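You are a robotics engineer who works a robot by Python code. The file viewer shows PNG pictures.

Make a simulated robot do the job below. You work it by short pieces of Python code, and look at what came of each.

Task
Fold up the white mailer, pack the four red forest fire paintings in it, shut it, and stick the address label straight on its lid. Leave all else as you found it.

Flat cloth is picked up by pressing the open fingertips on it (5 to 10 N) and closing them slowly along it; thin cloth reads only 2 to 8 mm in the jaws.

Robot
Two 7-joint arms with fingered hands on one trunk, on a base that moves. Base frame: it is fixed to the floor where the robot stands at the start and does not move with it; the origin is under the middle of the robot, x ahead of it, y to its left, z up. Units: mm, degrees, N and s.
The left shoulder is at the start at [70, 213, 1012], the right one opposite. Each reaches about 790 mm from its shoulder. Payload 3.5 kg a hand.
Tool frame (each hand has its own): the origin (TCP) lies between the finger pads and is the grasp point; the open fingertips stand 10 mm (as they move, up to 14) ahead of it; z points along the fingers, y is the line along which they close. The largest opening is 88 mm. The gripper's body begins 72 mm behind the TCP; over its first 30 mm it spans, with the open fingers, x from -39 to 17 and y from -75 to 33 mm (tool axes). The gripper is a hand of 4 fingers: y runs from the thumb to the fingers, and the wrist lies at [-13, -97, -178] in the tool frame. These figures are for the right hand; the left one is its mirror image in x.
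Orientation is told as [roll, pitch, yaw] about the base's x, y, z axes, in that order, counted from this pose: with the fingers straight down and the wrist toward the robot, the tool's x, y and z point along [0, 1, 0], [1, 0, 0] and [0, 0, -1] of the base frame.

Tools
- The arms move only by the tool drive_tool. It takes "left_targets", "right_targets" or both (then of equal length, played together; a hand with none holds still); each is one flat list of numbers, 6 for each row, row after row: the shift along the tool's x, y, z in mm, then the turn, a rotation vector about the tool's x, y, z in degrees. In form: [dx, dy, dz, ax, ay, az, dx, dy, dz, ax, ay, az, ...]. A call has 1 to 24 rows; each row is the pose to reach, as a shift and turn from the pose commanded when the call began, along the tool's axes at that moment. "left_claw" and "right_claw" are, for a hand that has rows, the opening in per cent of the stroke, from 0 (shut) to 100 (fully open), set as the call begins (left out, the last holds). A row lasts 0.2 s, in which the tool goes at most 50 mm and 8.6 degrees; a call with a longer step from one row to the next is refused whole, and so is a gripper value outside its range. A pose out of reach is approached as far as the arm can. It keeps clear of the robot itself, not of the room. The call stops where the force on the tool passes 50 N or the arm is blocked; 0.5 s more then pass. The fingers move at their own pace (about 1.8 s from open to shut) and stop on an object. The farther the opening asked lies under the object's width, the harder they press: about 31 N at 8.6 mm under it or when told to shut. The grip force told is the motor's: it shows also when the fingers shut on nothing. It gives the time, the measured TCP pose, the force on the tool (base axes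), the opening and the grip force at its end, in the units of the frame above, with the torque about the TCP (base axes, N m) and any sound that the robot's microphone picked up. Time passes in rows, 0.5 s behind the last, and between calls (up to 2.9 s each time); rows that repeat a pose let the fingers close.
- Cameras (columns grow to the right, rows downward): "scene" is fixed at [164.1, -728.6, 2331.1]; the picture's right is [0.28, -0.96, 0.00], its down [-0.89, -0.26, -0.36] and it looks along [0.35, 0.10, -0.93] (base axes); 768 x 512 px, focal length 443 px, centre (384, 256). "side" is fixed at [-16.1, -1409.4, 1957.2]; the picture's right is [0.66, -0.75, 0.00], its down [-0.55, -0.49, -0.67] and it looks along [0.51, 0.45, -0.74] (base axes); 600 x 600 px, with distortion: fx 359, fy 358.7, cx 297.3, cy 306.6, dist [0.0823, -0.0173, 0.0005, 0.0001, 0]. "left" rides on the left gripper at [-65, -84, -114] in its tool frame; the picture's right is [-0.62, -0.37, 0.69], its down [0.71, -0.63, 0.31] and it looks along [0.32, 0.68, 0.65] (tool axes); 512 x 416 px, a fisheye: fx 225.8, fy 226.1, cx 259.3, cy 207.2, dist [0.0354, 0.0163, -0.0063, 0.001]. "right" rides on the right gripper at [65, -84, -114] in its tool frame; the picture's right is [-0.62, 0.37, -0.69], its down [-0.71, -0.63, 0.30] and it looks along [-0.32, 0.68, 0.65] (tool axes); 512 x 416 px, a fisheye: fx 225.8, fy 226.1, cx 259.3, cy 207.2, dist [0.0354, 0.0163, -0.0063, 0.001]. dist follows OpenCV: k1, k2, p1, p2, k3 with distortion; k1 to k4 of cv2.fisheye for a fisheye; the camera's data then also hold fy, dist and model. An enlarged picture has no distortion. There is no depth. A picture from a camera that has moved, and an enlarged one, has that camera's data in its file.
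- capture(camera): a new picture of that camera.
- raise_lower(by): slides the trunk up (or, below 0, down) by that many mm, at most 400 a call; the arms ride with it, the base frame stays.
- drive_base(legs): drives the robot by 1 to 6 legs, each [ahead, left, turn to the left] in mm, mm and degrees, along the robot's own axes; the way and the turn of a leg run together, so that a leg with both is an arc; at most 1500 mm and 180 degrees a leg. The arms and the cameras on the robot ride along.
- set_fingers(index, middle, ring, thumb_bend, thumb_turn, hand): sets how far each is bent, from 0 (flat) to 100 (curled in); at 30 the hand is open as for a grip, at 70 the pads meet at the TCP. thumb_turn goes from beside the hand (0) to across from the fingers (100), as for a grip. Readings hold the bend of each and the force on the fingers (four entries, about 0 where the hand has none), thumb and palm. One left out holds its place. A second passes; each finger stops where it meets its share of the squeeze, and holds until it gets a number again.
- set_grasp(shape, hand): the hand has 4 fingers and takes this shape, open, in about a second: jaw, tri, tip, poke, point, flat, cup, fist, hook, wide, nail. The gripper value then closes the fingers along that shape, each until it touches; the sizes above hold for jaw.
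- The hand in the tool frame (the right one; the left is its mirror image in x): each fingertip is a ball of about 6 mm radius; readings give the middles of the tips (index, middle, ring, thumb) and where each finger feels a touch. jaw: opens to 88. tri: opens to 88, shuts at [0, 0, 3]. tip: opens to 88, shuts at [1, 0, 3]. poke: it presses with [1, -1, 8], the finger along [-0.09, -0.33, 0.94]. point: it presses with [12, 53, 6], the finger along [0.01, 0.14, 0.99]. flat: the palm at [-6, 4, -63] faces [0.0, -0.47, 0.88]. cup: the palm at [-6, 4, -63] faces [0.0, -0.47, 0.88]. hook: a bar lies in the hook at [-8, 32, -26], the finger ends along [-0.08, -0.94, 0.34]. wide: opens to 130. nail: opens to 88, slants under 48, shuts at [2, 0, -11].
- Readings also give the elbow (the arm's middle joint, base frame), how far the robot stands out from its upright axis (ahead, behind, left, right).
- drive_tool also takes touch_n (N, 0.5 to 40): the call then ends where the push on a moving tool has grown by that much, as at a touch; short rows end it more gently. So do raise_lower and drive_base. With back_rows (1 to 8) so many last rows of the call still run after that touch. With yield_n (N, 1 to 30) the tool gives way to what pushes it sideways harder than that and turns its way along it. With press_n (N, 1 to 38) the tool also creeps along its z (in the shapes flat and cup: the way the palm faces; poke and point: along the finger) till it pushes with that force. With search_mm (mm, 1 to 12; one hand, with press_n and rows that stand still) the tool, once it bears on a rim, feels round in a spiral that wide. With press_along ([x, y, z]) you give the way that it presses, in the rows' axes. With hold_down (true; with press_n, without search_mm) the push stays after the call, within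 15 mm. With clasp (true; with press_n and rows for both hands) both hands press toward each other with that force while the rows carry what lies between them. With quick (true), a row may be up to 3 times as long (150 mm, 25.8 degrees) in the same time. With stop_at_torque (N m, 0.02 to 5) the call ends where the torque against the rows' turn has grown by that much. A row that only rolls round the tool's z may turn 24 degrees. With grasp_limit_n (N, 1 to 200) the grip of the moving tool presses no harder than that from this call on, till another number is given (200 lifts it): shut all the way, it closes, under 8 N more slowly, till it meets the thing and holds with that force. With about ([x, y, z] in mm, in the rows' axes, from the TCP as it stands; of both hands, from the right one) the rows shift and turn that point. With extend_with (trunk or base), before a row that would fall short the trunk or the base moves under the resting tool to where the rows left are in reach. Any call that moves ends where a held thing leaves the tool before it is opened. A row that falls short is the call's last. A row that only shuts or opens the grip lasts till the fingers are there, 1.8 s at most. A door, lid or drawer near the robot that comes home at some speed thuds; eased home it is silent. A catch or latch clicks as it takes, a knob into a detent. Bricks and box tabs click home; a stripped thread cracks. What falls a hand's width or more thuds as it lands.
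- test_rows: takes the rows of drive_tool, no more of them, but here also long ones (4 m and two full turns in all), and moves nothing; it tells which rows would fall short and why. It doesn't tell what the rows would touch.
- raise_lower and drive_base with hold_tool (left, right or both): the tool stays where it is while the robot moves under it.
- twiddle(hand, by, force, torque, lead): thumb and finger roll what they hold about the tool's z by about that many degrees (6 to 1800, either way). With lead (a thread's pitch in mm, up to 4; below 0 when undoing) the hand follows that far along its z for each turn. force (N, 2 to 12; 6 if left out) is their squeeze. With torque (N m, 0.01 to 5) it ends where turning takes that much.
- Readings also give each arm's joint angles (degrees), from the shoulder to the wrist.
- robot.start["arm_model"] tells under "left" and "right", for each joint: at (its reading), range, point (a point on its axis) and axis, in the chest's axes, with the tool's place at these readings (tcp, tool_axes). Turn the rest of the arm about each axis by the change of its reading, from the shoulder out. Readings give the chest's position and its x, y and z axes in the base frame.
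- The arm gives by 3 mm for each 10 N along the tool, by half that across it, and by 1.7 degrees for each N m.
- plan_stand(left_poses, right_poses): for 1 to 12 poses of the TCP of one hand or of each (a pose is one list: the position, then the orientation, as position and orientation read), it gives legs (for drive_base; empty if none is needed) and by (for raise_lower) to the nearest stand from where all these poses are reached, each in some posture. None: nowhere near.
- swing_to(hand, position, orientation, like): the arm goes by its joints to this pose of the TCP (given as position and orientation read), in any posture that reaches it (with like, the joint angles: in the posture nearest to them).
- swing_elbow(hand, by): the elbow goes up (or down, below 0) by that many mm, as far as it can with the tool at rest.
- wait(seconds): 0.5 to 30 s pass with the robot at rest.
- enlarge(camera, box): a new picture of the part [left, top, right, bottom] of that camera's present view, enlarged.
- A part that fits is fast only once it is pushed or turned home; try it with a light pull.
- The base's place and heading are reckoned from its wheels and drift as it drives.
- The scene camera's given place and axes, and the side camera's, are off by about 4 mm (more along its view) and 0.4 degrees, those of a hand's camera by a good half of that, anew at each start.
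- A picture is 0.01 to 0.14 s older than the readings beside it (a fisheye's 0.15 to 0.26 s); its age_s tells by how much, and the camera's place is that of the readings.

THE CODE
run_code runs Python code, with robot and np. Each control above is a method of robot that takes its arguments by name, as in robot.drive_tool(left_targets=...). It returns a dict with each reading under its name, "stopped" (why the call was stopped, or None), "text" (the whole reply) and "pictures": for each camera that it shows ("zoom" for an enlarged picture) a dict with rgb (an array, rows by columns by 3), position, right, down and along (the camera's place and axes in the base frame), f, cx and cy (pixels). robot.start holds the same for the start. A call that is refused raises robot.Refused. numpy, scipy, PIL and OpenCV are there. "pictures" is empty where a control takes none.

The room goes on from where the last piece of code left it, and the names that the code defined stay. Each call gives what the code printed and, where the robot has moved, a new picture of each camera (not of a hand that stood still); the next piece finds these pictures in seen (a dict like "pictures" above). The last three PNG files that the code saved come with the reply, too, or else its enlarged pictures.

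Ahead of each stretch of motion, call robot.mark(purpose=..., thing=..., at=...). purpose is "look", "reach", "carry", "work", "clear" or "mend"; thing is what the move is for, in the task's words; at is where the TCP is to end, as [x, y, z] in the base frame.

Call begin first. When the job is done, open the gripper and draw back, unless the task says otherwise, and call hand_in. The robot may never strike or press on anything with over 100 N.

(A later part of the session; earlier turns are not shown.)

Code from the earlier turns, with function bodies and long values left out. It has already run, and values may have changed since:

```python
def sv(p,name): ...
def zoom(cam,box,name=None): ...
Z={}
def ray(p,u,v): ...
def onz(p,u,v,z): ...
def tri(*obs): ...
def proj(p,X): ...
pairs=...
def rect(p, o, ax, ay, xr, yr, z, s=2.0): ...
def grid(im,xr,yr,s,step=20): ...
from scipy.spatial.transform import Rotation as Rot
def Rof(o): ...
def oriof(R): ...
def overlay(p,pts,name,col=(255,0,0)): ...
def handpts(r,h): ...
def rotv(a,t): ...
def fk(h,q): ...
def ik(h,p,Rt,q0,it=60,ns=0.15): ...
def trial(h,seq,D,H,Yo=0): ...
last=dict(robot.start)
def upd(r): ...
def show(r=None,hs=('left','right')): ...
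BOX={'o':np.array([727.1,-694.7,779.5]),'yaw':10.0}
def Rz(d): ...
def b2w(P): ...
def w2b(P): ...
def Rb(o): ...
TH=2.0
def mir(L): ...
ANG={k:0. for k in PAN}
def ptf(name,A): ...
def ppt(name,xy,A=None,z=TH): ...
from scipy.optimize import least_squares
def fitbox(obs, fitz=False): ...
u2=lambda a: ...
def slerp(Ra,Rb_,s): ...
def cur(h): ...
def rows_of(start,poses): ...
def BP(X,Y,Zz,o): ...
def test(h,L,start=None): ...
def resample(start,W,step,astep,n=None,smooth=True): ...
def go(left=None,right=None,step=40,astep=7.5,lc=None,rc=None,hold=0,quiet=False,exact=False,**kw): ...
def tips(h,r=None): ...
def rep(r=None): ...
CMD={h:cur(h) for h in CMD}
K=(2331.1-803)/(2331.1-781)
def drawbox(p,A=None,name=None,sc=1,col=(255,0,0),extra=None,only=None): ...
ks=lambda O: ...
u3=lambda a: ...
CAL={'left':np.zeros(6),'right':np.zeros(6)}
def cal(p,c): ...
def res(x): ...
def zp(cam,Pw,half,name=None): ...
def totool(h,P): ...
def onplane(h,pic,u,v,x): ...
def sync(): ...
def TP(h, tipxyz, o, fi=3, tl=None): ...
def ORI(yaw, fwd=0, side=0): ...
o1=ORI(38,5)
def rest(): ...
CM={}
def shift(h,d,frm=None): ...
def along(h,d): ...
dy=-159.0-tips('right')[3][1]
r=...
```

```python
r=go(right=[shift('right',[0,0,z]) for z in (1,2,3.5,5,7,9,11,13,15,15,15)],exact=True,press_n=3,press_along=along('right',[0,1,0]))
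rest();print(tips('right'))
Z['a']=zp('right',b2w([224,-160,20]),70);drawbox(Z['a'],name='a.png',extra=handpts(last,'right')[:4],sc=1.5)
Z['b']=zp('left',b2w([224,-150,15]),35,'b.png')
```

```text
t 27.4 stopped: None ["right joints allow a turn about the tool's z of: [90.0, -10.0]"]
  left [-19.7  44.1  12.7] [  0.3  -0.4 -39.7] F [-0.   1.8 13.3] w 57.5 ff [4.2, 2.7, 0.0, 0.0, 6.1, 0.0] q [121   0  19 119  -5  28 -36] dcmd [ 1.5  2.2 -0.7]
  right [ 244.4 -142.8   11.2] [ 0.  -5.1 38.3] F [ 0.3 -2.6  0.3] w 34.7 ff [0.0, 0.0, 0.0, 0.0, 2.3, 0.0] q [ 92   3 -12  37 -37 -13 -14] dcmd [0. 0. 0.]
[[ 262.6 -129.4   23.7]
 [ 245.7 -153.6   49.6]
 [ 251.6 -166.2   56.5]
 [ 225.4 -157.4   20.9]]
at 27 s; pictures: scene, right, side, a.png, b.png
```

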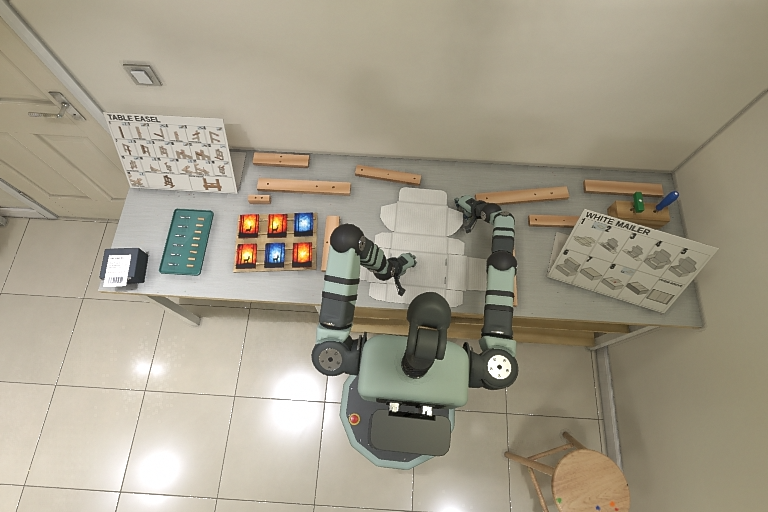

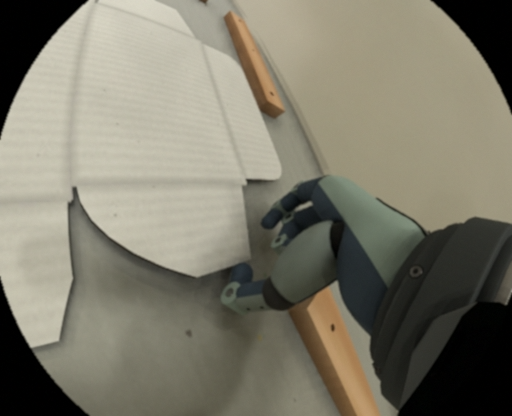

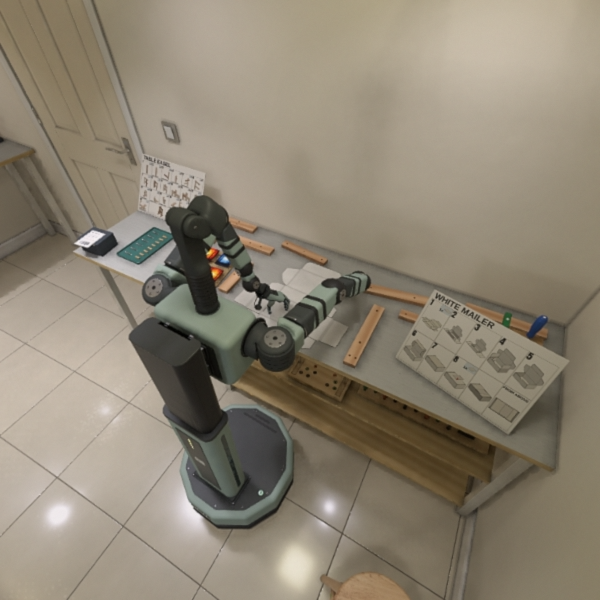

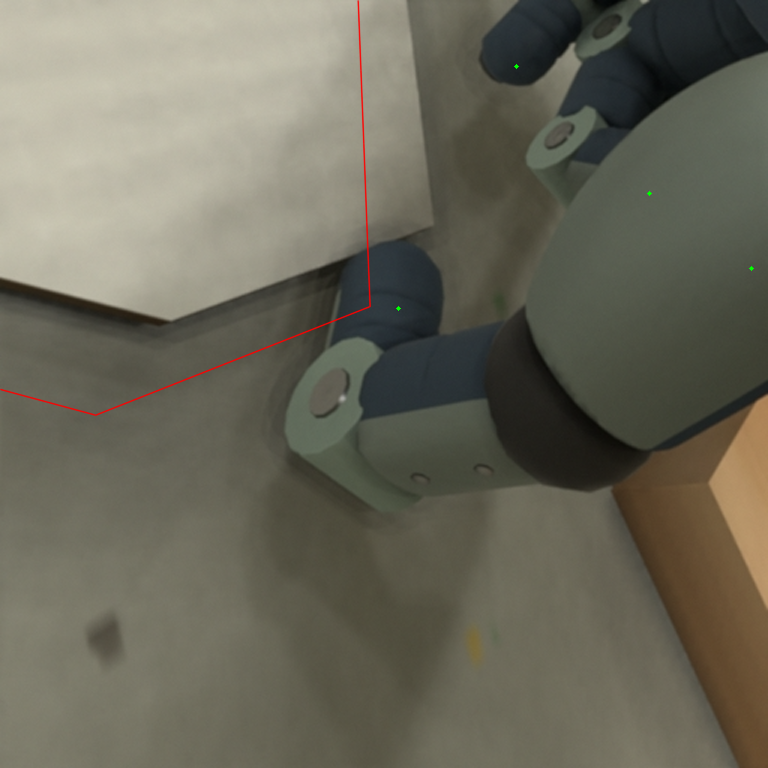

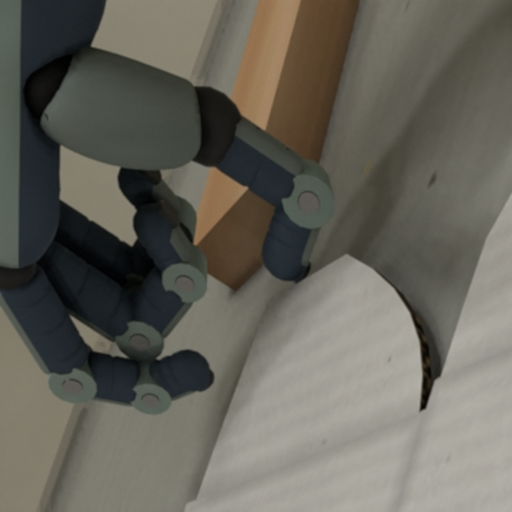

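```python
BOX0={'o':BOX['o'].copy(),'yaw':BOX['yaw']}
mp=[(35.7,103.3,1),(-35.7,103.3,1),(35.7,-103.3,1),(-35.7,-103.3,1),(62,255,2),(-62,255,2),(62,-255,2),(-62,-255,2),(-137.5,106.5,2),(-137.5,-106.5,2)]
mp=[(a*K,b*K,c) for a,b,c in mp]
hl0=handpts(robot.start,'left');hr0=handpts(robot.start,'right')
hl1=np.array([817.4,-623.3,1228.0])+np.array(robot.start['left_fingertips'])@Rof([0.3,0,10.3]).T
OB=[('scene',Z['hlc'],556,385,hl0[3],0),('scene',Z['hlc'],672,181,hl0[0],0),('side',Z['hl'],348,505,hl0[3],0),('side',Z['hl'],513,437,hl0[0],0),('side',Z['hs'],390,432,hr0[3],0),('side',Z['hs'],543,354,hr0[2],0),
('side',Z['h2'],301,517,hl1[3],1),('side',Z['h2'],439,410,hl1[0],1),('side',Z['h2'],410,402,hl1[1],1)]
for ((k,u,v),(a,b)),P in zip(pairs,mp): OB+=[('scene',Z[k],u,v,b2w(P),1),('side',Z['side'],a,b,b2w(P),1)]
OB+=[('scene',Z['all'],252,101,b2w((241.5*K,159.5*K,2)),1),('scene',Z['all'],560,132,b2w((241.5*K,-159.5*K,2)),1),('side',Z['side'],279,127,b2w((241.5*K,159.5*K,2)),1),('side',Z['side'],560,243,b2w((241.5*K,-159.5*K,2)),1)]
PIV=np.array([283.5,-797.8,0])
def r2true(P,d): return (np.array(P)-PIV)@Rz(d[2]).T+PIV+[d[0],d[1],0]
def res(x):
    out=[]
    for cam,p,u,v,P,dr in OB:
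        c=x[:6] if cam=='scene' else x[6:12];Q=r2true(P,x[12:]) if dr else P
        out.append((proj(cal(p,c),Q)[0]-[u,v])*np.linalg.norm(Q-p['position'])/p['f'])
    for c in (x[:6],x[6:12]): out+=[c[:3]/[4,4,10],c[3:]/.4]
    return np.concatenate(out)
s=least_squares(res,np.zeros(15));x=s.x
with np.printoptions(precision=2): print(x)
print(s.fun)
CAL['scene']=x[:6];CAL['side']=x[6:12];DRIFT=x[12:].copy()
def C(cam,p):
    q=cal(p,CAL[cam])
    if cam in ('scene','side'):
        R=Rz(DRIFT[2]);q['position']=(q['position']-PIV-[DRIFT[0],DRIFT[1],0])@R+PIV
        for k in ('right','down','along'): q[k]=q[k]@R
    return q
def cap(cam): return C(cam,robot.capture(camera=cam)['pictures'][cam])
def zp(cam,Pw,half,name=None):
    p=cap(cam);u,v=proj(p,Pw)[0];H,W=p['rgb'].shape[:2];a=1.5 if cam=='scene' else 1
    return C(cam,zoom(cam,[int(max(0,u-half*a)),int(max(0,v-half)),int(min(W,u+half*a)),int(min(H,v+half))],name))
Z['s']=zp('scene',b2w([100,0,0]),62);drawbox(Z['s'],name='a.png',sc=2,extra=np.vstack([handpts(last,'right')[:4],handpts(last,'left')[:4]]))
```

```text
[ 0.79 -0.06  3.66  0.09  0.39 -0.06 -3.83  4.6   0.84  0.29  0.05 -0.13 -4.92 12.77  0.68]
[-0.9 -0.5  0.7  1.1  0.6 -1.2 -0.3  0.1  0.3 -1.  -0.4  1.7 -0.4  0.4 -1.1  0.5 -0.9  1.2 -0.1 -0.1 -0.   0.8 -0.2 -0.2  0.7  0.2 -0.1  0.3  0.5 -0.3  0.1
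  0.3  0.8 -0.2  0.5 -1.  -0.1 -0.6 -0.  -0.3 -1.3 -1.7  0.4 -0.6  0.3 -0.5 -0.  -0.1  0.5 -0.3  0.2 -0.3  0.1  1.5 -0.3  0.1 -0.7 -0.6 -0.5  0.2  0.2  1.
  0.  -0.2  1.   0.6  0.2 -0.   0.4  0.2  1.  -0.1 -1.   1.2  0.1  0.7  0.1 -0.3]
at 27 s; pictures: a.png
```

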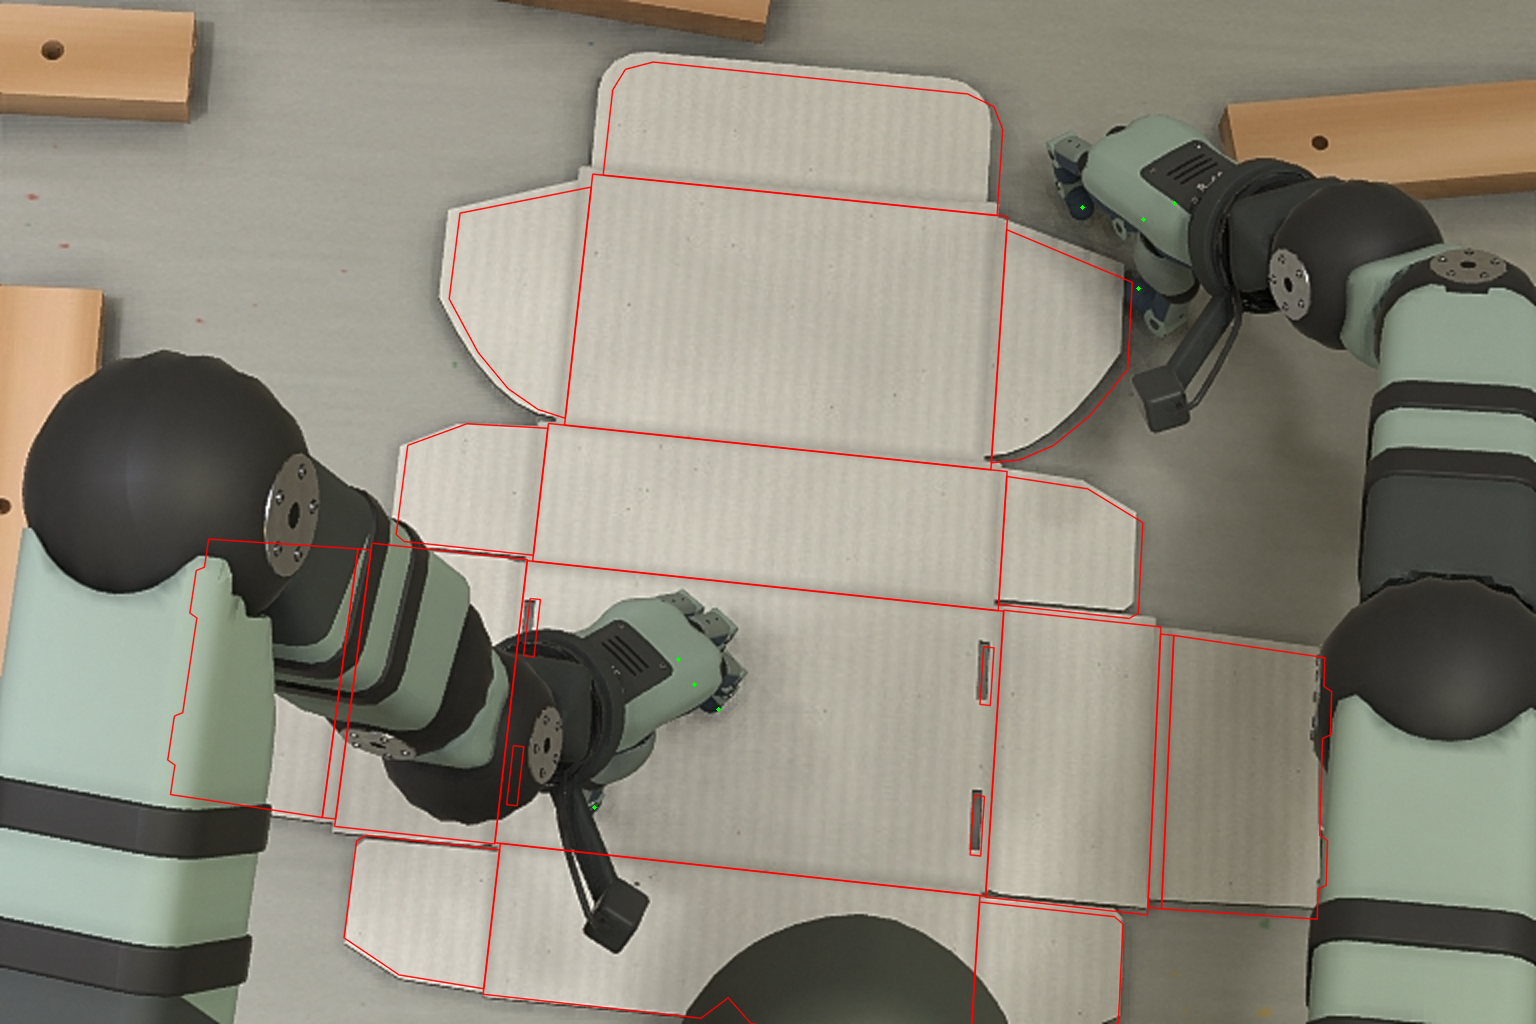

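```python
t0=tips('right')[3];nl=t0-[0,0,6]-[68,0,1];rad=np.hypot(nl[0],nl[2]);a0=np.degrees(np.arctan2(nl[2],nl[0]));print(rad,a0)
W=[shift('right',[rad*np.cos(np.radians(a))-nl[0],0.1*(a-a0),rad*np.sin(np.radians(a))-nl[2]]) for a in np.linspace(a0,32,15)[1:]]
robot.mark(purpose='work',thing='white mailer',at=W[-1][0].tolist())
r=go(right=W,exact=True,press_n=2,press_along=along('right',[0,1,0]))
rest();print(tips('right'))
Z['s']=zp('scene',b2w([100,0,0]),62);drawbox(Z['s'],{'back':25},name='a.png',sc=2,extra=np.vstack([handpts(last,'right')[:4],handpts(last,'left')[:4]]))
Z['b']=zp('left',b2w([170,-130,50]),65,'b.png')
```

```text
158.03484369357997 5.032049892579709
t 30.7 stopped: None ["right joints allow a turn about the tool's z of: [110.0, -20.0]"]
  left [-19.7  44.1  12.7] [  0.3  -0.4 -39.7] F [ 0.2  2.1 16.2] w 57.5 ff [4.3, 3.1, 0.1, 0.0, 8.3, 0.0] q [121   0  19 119  -5  28 -36] dcmd [ 0.9  2.1 -0.6]
  right [ 219.9 -129.6   81.4] [-0.1 -5.1 38.3] F [0.3 0.5 0.1] w 36.5 ff [0.1, 0.0, 0.1, 0.0, 0.1, 0.0] q [110  -2 -16  61 -38  -7 -15] dcmd [0. 0. 0.]
[[ 238.  -114.6   94.7]
 [ 221.  -138.8  120.7]
 [ 226.9 -151.4  127.6]
 [ 200.1 -144.6   92.1]]
at 31 s; pictures: scene, right, side, a.png, b.png
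```

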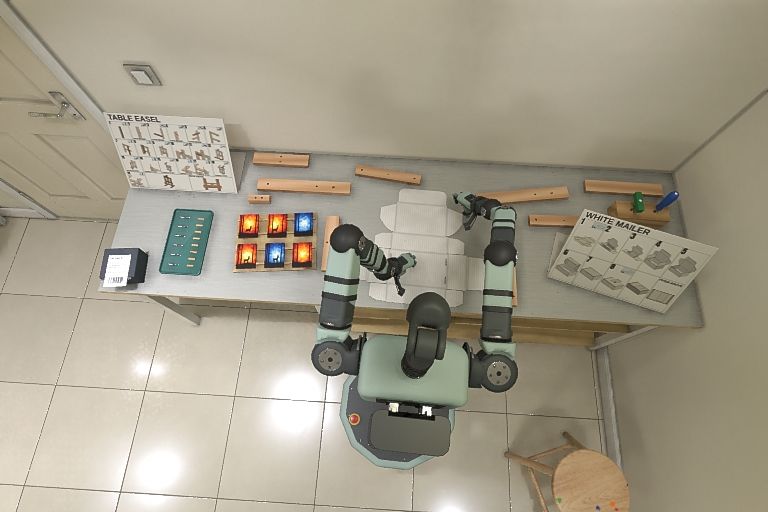

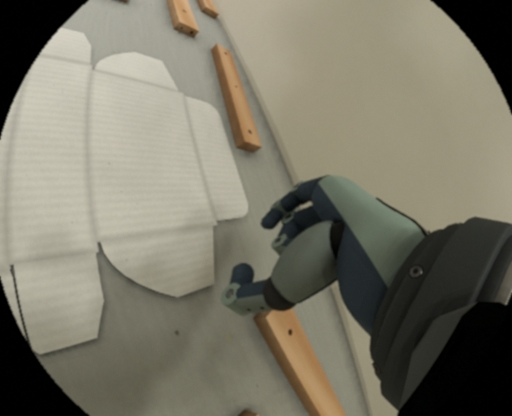

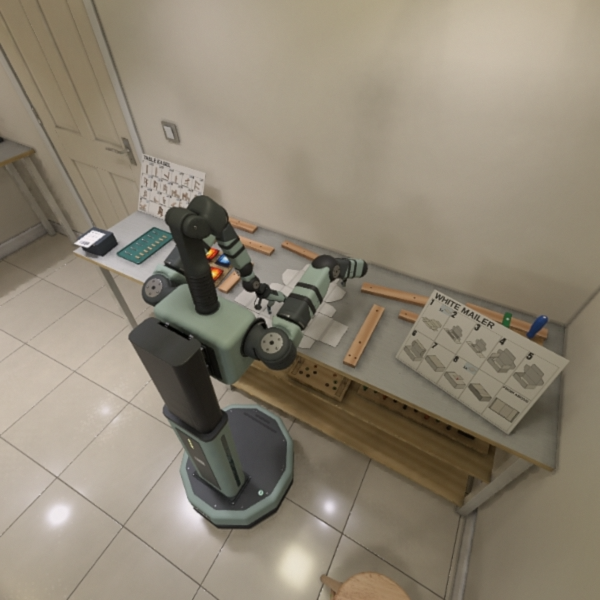

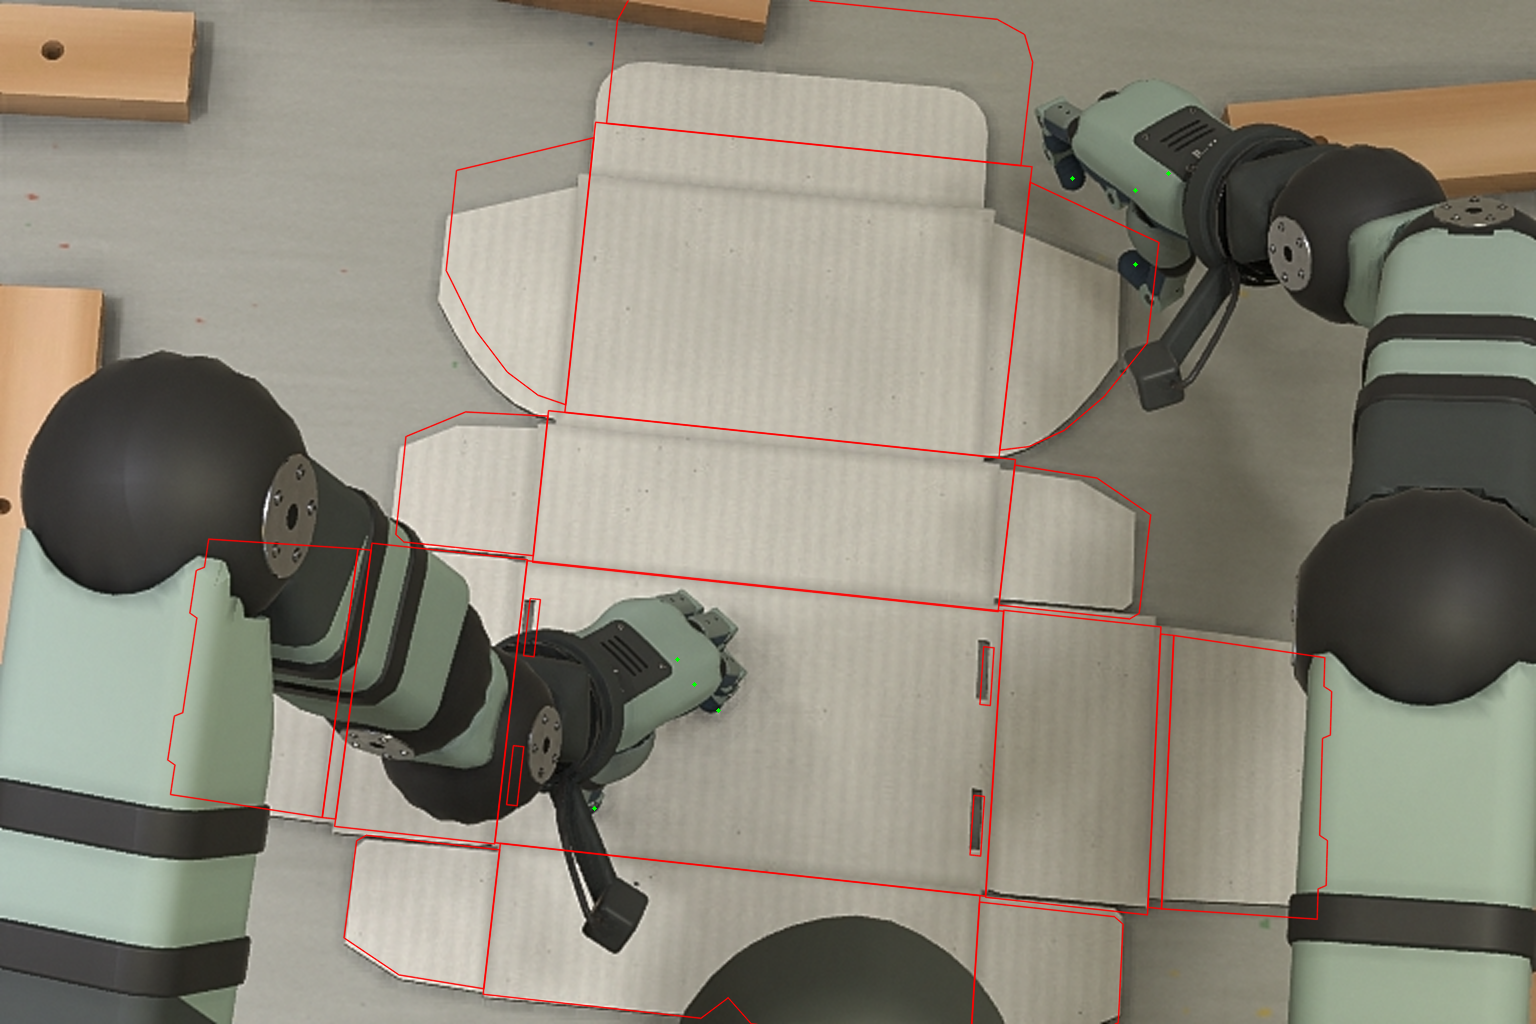

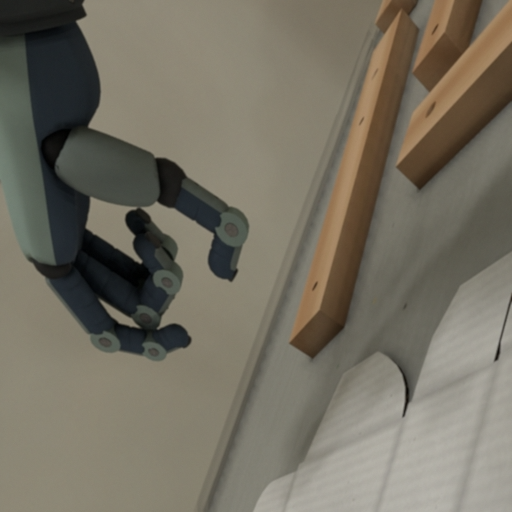

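```python
def fitA(obs,free,pose=True,A0=None,verbose=True):
    # obs: (pic,u,v,panel,(x,y) in unscaled flat coords[,z])
    A0=dict(A0 or ANG)
    def res(x):
        A=dict(A0);A.update(dict(zip(free,x[3:])));R=Rz(x[2]);o=np.array([x[0],x[1],BOX['o'][2]]);out=[]
        for ob in obs:
            p,u,v,pn,xy=ob[:5];P=R@ppt(pn,np.array(xy)*K,A,ob[5] if len(ob)>5 else TH)[0]+o
            out.append((proj(p,P)[0]-[u,v])*np.linalg.norm(P-p['position'])/p['f'])
        w=0.02 if pose else 100
        out.append(w*(x[:3]-[BOX['o'][0],BOX['o'][1],BOX['yaw']]));out.append(0.003*(x[3:]-[A0[k] for k in free]))
        return np.concatenate(out)
    s=least_squares(res,np.r_[BOX['o'][:2],BOX['yaw'],[A0[k] for k in free]],loss='soft_l1',f_scale=1.5);x=s.x
    A=dict(A0);A.update(dict(zip(free,x[3:])))
    if verbose: print('pose',x[:3],'angles',{k:round(float(A[k]),1) for k in free},'\nres',s.fun[:2*len(obs)])
    return x[:3],A
def setA(x,A):
    BOX['o'][:2]=x[:2];BOX['yaw']=float(x[2]);ANG.update(A)
Z['r']=zp('right',b2w([200,-130,0]),90);drawbox(Z['r'],name='a.png',sc=2)
S_=Z['s']
ob=[(S_,u2(u),u2(v),pn,xy) for u,v,pn,xy in [(983,671,'bottom',(35.7,-103.3)),(976,821,'bottom',(-35.7,-103.3)),(529,628,'bottom',(35.7,103.3)),(994,210,'lid',(269.5,-99)),(579,174,'lid',(269.5,99)),(1120,269,'wingR',(241.5,-159.5)),(447,215,'wingL',(241.5,159.5)),(484,994,'front',(-137.5,106.5))]]
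ob+=[(C('right',seen['right']),214,286,'wingR',(241.5,-159.5)),(C('right',seen['right']),178,297,'wingR',(196,-159.5))]
x,A=fitA(ob,['back','wingR']);setA(x,A)
drawbox(Z['r'],name='a.png',sc=2)
```

```text
pose [ 732.6 -721.9   10.3] angles {'back': -0.2, 'wingR': 3.9} 
res [-0.6 -1.  -0.5 -1.1 -1.1  0.1 -0.4  0.  -0.4  0.2 -0.   0.3 -0.3  0.2  0.2  0.8  1.8  1.4 -0.2  4.3]
at 31 s; pictures: a.png
```

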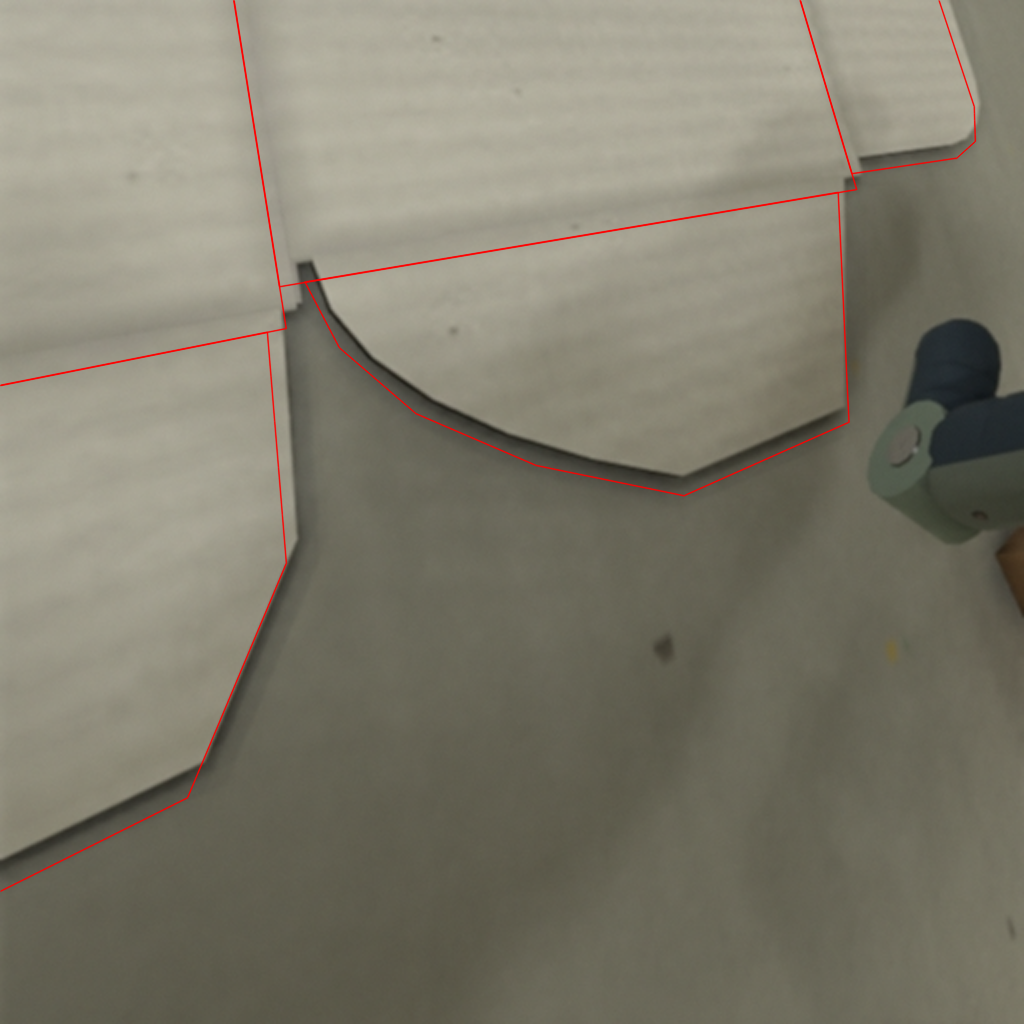

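```python
def RY(a): return Rot.from_euler('y',-a,degrees=True).as_matrix()   # turn as the back wall rises
def lidpose(tip0,o,phi,hand_phi,fi=3,h='right',tl=None):
    c=np.array([67.1,0,1.]);t=RY(phi)@(np.array(tip0,float)-c)+c
    return TP(h,t,oriof(RY(hand_phi)@Rof(o)),fi,tl)
sv_o=BOX['o'].copy();BOX['o']=b2w([-35,0,0])
for X in (277,283):
  for yw in (30,38):
    o1=ORI(yw,5)
    test('right',[TP('right',[X,-105,20],o1),TP('right',[X,-105,5],o1),TP('right',[X,-95,5],o1)]+[lidpose([X,-95,7],o1,a,a*.9) for a in (20,40,65)])
BOX['o']=sv_o
test('left',[shift('left',[-35,0,0])])
```

```text
right every row is in reach
right right hand would fall short: row 2, 3 (row 2: the arm is stretched; short by 8.0 mm and 0.0 degrees; another posture of the arm reaches the last pose; with extend_with the robot looks for a place from which the rows are in reach)
right every row is in reach
right right hand would fall short: row 1, 2, 3 (row 1: the arm is stretched; short by 8.0 mm and 0.0 degrees; another posture of the arm reaches the last pose; with extend_with the robot looks for a place from which the rows are in reach)
left every row is in reach
at 31 s; pictures: scene, side
```

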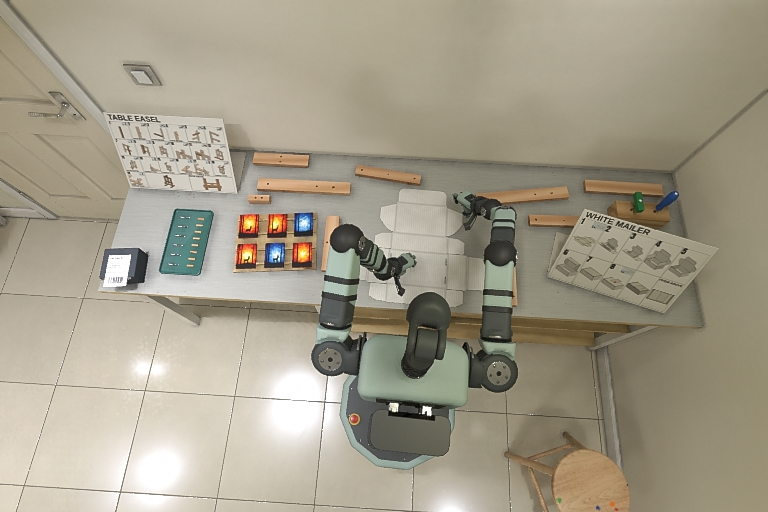

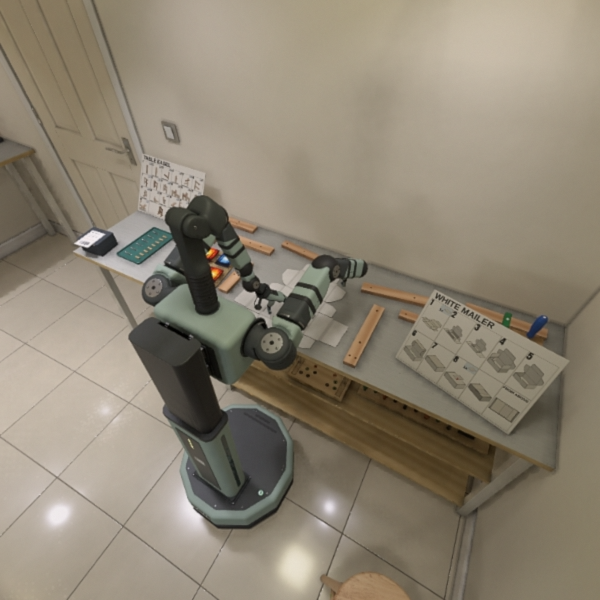

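```python
rest()
W=[shift('left',[-50*k/7,0,0]) for k in range(1,8)];W+=[W[-1]]*2
robot.mark(purpose='work',thing='white mailer',at=W[-1][0].tolist())
r=go(left=W,exact=True,press_n=13,hold_down=True)
rest();BOX['o']=b2w([-50,0,0]);print(tips('left'))
Z['s']=zp('scene',b2w([100,0,0]),62);drawbox(Z['s'],name='a.png',sc=2,extra=np.vstack([handpts(last,'right')[:4],handpts(last,'left')[:4]]))
```

```text
t 32.7 stopped: None ["left joints allow a turn about the tool's z of: [130.0, -10.0]"]
  left [-67.1  44.3  12.2] [  0.4  -0.2 -40.8] F [ 6.  -0.1 13.5] w 56.2 ff [0.7, 3.1, 0.1, 0.0, 10.5, 0.0] q [122  -2  21 128  -3  38 -34] dcmd [0. 0. 0.]
  right [ 216.4 -135.    81. ] [ 0.  -5.  37.2] F [ 0.2 -0.1  0.7] w 36.5 ff [0.0, 0.0, 0.1, 0.0, 0.0, 0.0] q [110  -2 -16  61 -39  -7 -15] dcmd [-1.1 -0.4 -1.4]
[[  6.1  14.9  10.2]
 [ 17.4  24.9  10.8]
 [ 25.5  35.   13.9]
 [-39.3  64.9  11.1]]
at 33 s; pictures: scene, left, side, a.png
```

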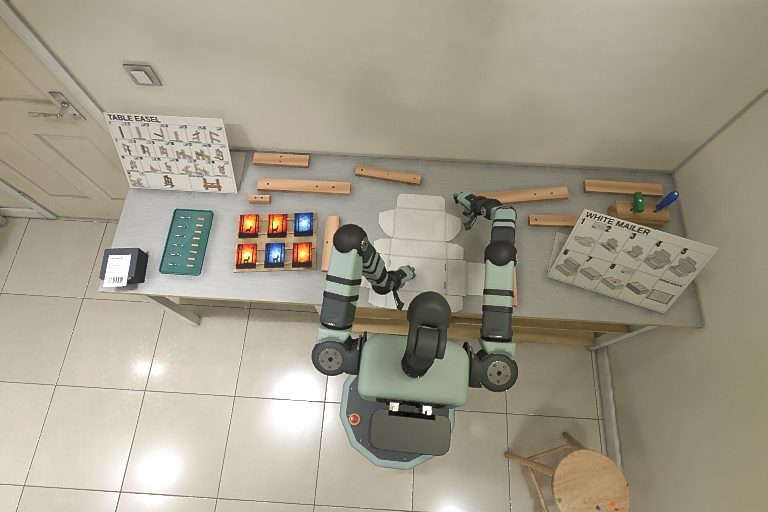

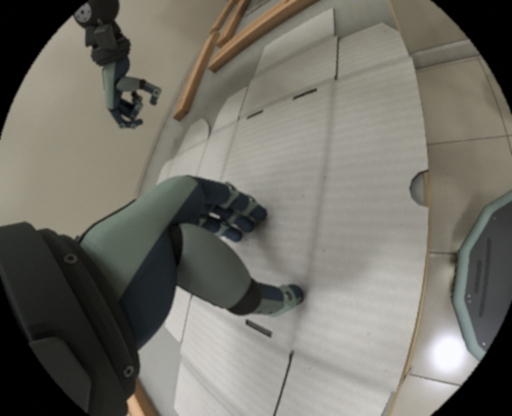

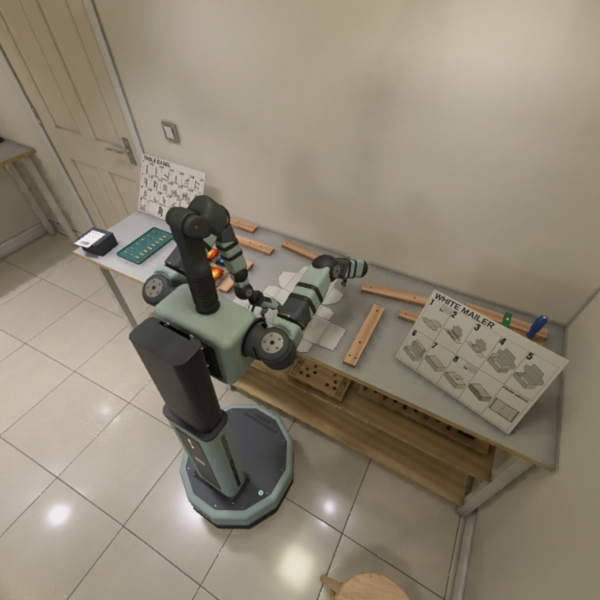

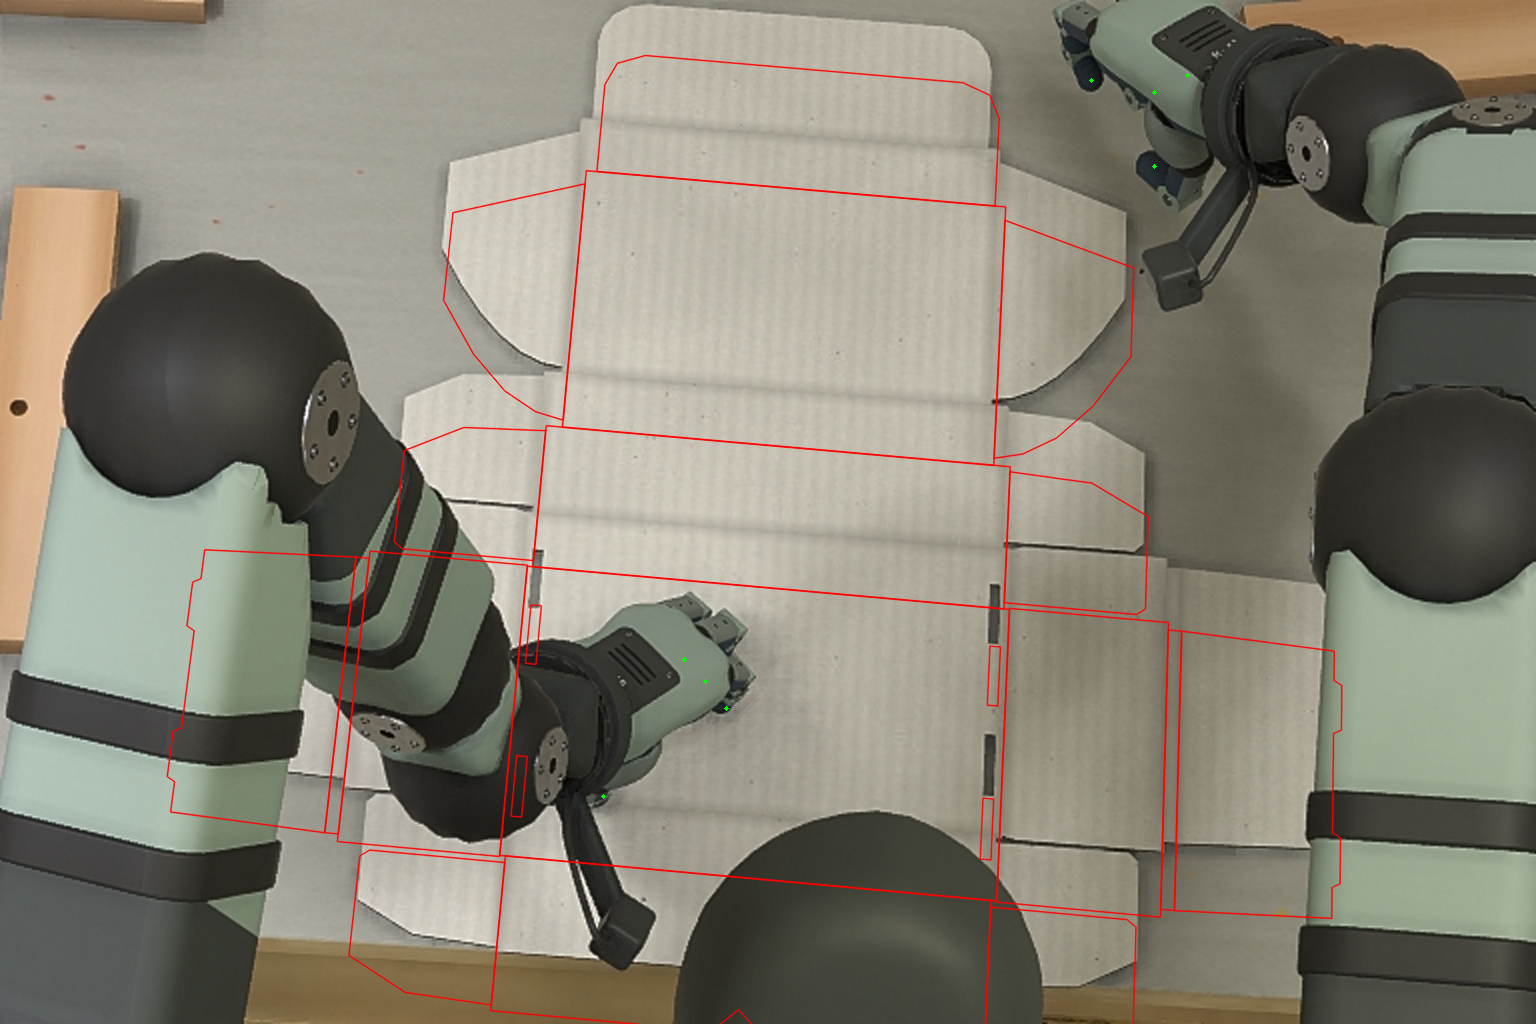

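```python
S_=Z['s']
ob=[(S_,u2(u),u2(v),pn,xy) for u,v,pn,xy in [(994,613,'bottom',(35.7,-103.3)),(989,765,'bottom',(-35.7,-103.3)),(536,578,'bottom',(35.7,103.3)),(999,150,'lid',(269.5,-99)),(581,119,'lid',(269.5,99)),(1126,212,'wingR',(241.5,-159.5)),(450,162,'wingL',(241.5,159.5)),(1145,452,'beR',(119,-170))]]
x,A=fitA(ob,['wingR']);setA(x,A);print(tips('left'),w2b(last['chest position']))
for X in (276,281):
  for yw,pt in ((20,6),(25,6),(30,6),(30,9)):
    o1=ORI(yw,pt);print(X,yw,pt,end=' ')
    test('right',[TP('right',[X,-105,20],o1),TP('right',[X,-105,5],o1),TP('right',[X,-95,5],o1)]+[lidpose([X,-95,7],o1,a,a*.9) for a in (20,40,65)])
```

```text
pose [ 710.8 -725.4   11.1] angles {'wingR': 0.1} 
res [-0.  -0.   0.2 -0.4  0.1  0.  -0.1 -0.2  0.3 -0.1 -0.1 -0.  -0.2  0.1 -0.1  0.7]
[[-21.5  14.8  10.2]
 [-10.1  24.5  10.8]
 [ -1.9  34.6  13.9]
 [-66.3  65.4  11.1]] [-429.4   13.9  340.6]
276 20 6 right every row is in reach
276 25 6 right right hand would fall short: row 2, 3 (row 2: the arm is stretched; short by 7.0 mm and 0.0 degrees; another posture of the arm reaches the last pose; with extend_with the robot looks for a place from which the rows are in reach)
276 30 6 right right hand would fall short: row 1, 2, 3 (row 1: the arm is stretched; short by 6.0 mm and 0.0 degrees; another posture of the arm reaches the last pose; with extend_with the robot looks for a place from which the rows are in reach)
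276 30 9 right right hand would fall short: row 3 (row 3: the arm is stretched; short by 10.0 mm and 0.0 degrees; another posture of the arm reaches the last pose; with extend_with the robot looks for a place from which the rows are in reach)
281 20 6 right right hand would fall short: row 2, 3 (row 2: the arm is stretched; short by 14.0 mm and 0.0 degrees; another posture of the arm reaches the last pose; with extend_with the robot looks for a place from which the rows are in reach)
281 25 6 right right hand would fall short: row 1, 2, 3 (row 1: the arm is stretched; short by 8.0 mm and 1.0 degrees; another posture of the arm reaches the last pose; with extend_with the robot looks for a place from which the rows are in reach)
281 30 6 right right hand would fall short: row 1, 2, 3 (row 1: the arm is stretched; short by 10.0 mm and 0.0 degrees; another posture of the arm reaches the last pose; with extend_with the robot looks for a place from which the rows are in reach)
281 30 9 right right hand would fall short: row 1, 2, 3 (row 1: the arm is stretched; short by 6.0 mm and 0.0 degrees; another posture of the arm reaches the last pose; with extend_with the robot looks for a place from which the rows are in reach)
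at 33 s; pictures: scene, side
```

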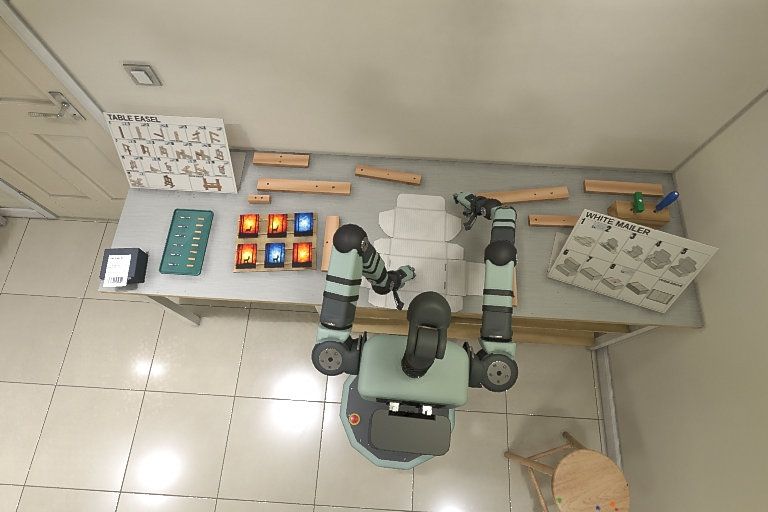

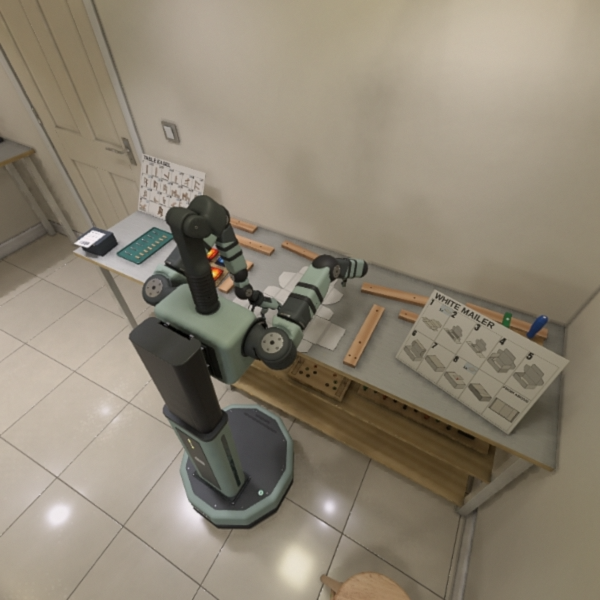

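```python
robot.mark(purpose='mend',thing='white mailer',at=shift('left',[28,0,0])[0].tolist())
r=go(left=[shift('left',[0,0,10])],step=10)
r=upd(robot.drive_base(legs=[[28,0,0]]));rest();rep(r);print(r['robot x, y, heading'])
r=go(left=[TP('left',[-39,66,11],[0,0,-40])],step=10,hold=1,lc=70);rest()
r=upd(robot.drive_tool(left_targets=[0.]*6*6,press_n=12,hold_down=True));rest();rep(r);print(tips('left'))
Z['s']=zp('scene',b2w([100,0,0]),62);drawbox(Z['s'],name='a.png',sc=2,extra=np.vstack([handpts(last,'right')[:4],handpts(last,'left')[:4]]))
```

```text
t 33.3 stopped: None ["left joints allow a turn about the tool's z of: [130.0, -10.0]"]
  left [-49.8  44.7  17.2] [  0.2   0.1 -41.8] F [ 0.5 -0.5  0.2] w 58.5 ff [0.0, 0.1, 0.0, 0.1, 0.0, 0.0] q [123  -2  21 130  -3  37 -34] dcmd [-4.8  2.4 -6. ]
  right [ 236.5 -138.7   81.4] [ 0.  -5.  36.4] F [ 0.3 -0.2  1. ] w 36.5 ff [0.1, 0.0, 0.0, 0.0, 0.0, 0.0] q [110  -2 -16  61 -39  -7 -15] dcmd [-1.   0.9 -0.1]
t 34.8 stopped: None []
  left [-18.2  42.3  18.7] [  0.3   0.  -41.9] F [ 0.3 -0.2  0.2] w 59.8 ff [0.1, 0.0, 0.0, 0.0, 0.0, 0.1] q [123  -2  21 130  -3  37 -34] dcmd [0. 0. 0.]
  right [ 267.  -140.5   81.3] [ 0.1 -4.9 36.4] F [-0.1 -0.7  0. ] w 36.5 ff [0.0, 0.0, 0.0, 0.0, 0.0, 0.1] q [110  -2 -16  61 -39  -7 -15] dcmd [0. 0. 0.]
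[308.1, -784.9, 10.2]
t 35.7 stopped: None ["left joints allow a turn about the tool's z of: [140.0, -30.0]"]
  left [-12.9  44.1  12.6] [ -0.2  -0.4 -40. ] F [-0.3 -0.9  3.7] w 59.8 ff [0.0, 3.3, 0.0, 0.0, 0.1, 0.0] q [122  -1  20 128  -3  38 -33] dcmd [-2.4  1.4 -0.2]
  right [ 265.4 -140.2   81.8] [ 0.1 -4.9 36.3] F [-0.8  0.2 -0.4] w 36.5 ff [0.1, 0.0, 0.0, 0.0, 0.0, 0.0] q [110  -2 -16  61 -39  -7 -15] dcmd [-1.5  0.3  0.6]
t 37.4 stopped: None ["left joints allow a turn about the tool's z of: [140.0, -30.0]"]
  left [-12.3  42.9  13.2] [ -0.   -0.4 -40. ] F [-0.5 -0.  13.7] w 63.3 ff [0.0, 5.2, 0.0, 0.1, 8.6, 0.1] q [122  -2  20 128  -3  37 -33] dcmd [0. 0. 0.]
  right [ 266.  -140.1   83.5] [ 0.1 -4.8 36.3] F [-0.2 -0.2  0.1] w 36.5 ff [0.0, 0.0, 0.0, 0.0, 0.1, 0.1] q [110  -2 -16  61 -39  -7 -15] dcmd [0. 0. 0.]
[[ 12.   16.1  10.4]
 [ 21.4  26.8  10.3]
 [ 31.1  36.6  13.8]
 [-41.   66.8   9.8]]
at 37 s; pictures: scene, right, left, side, a.png
```

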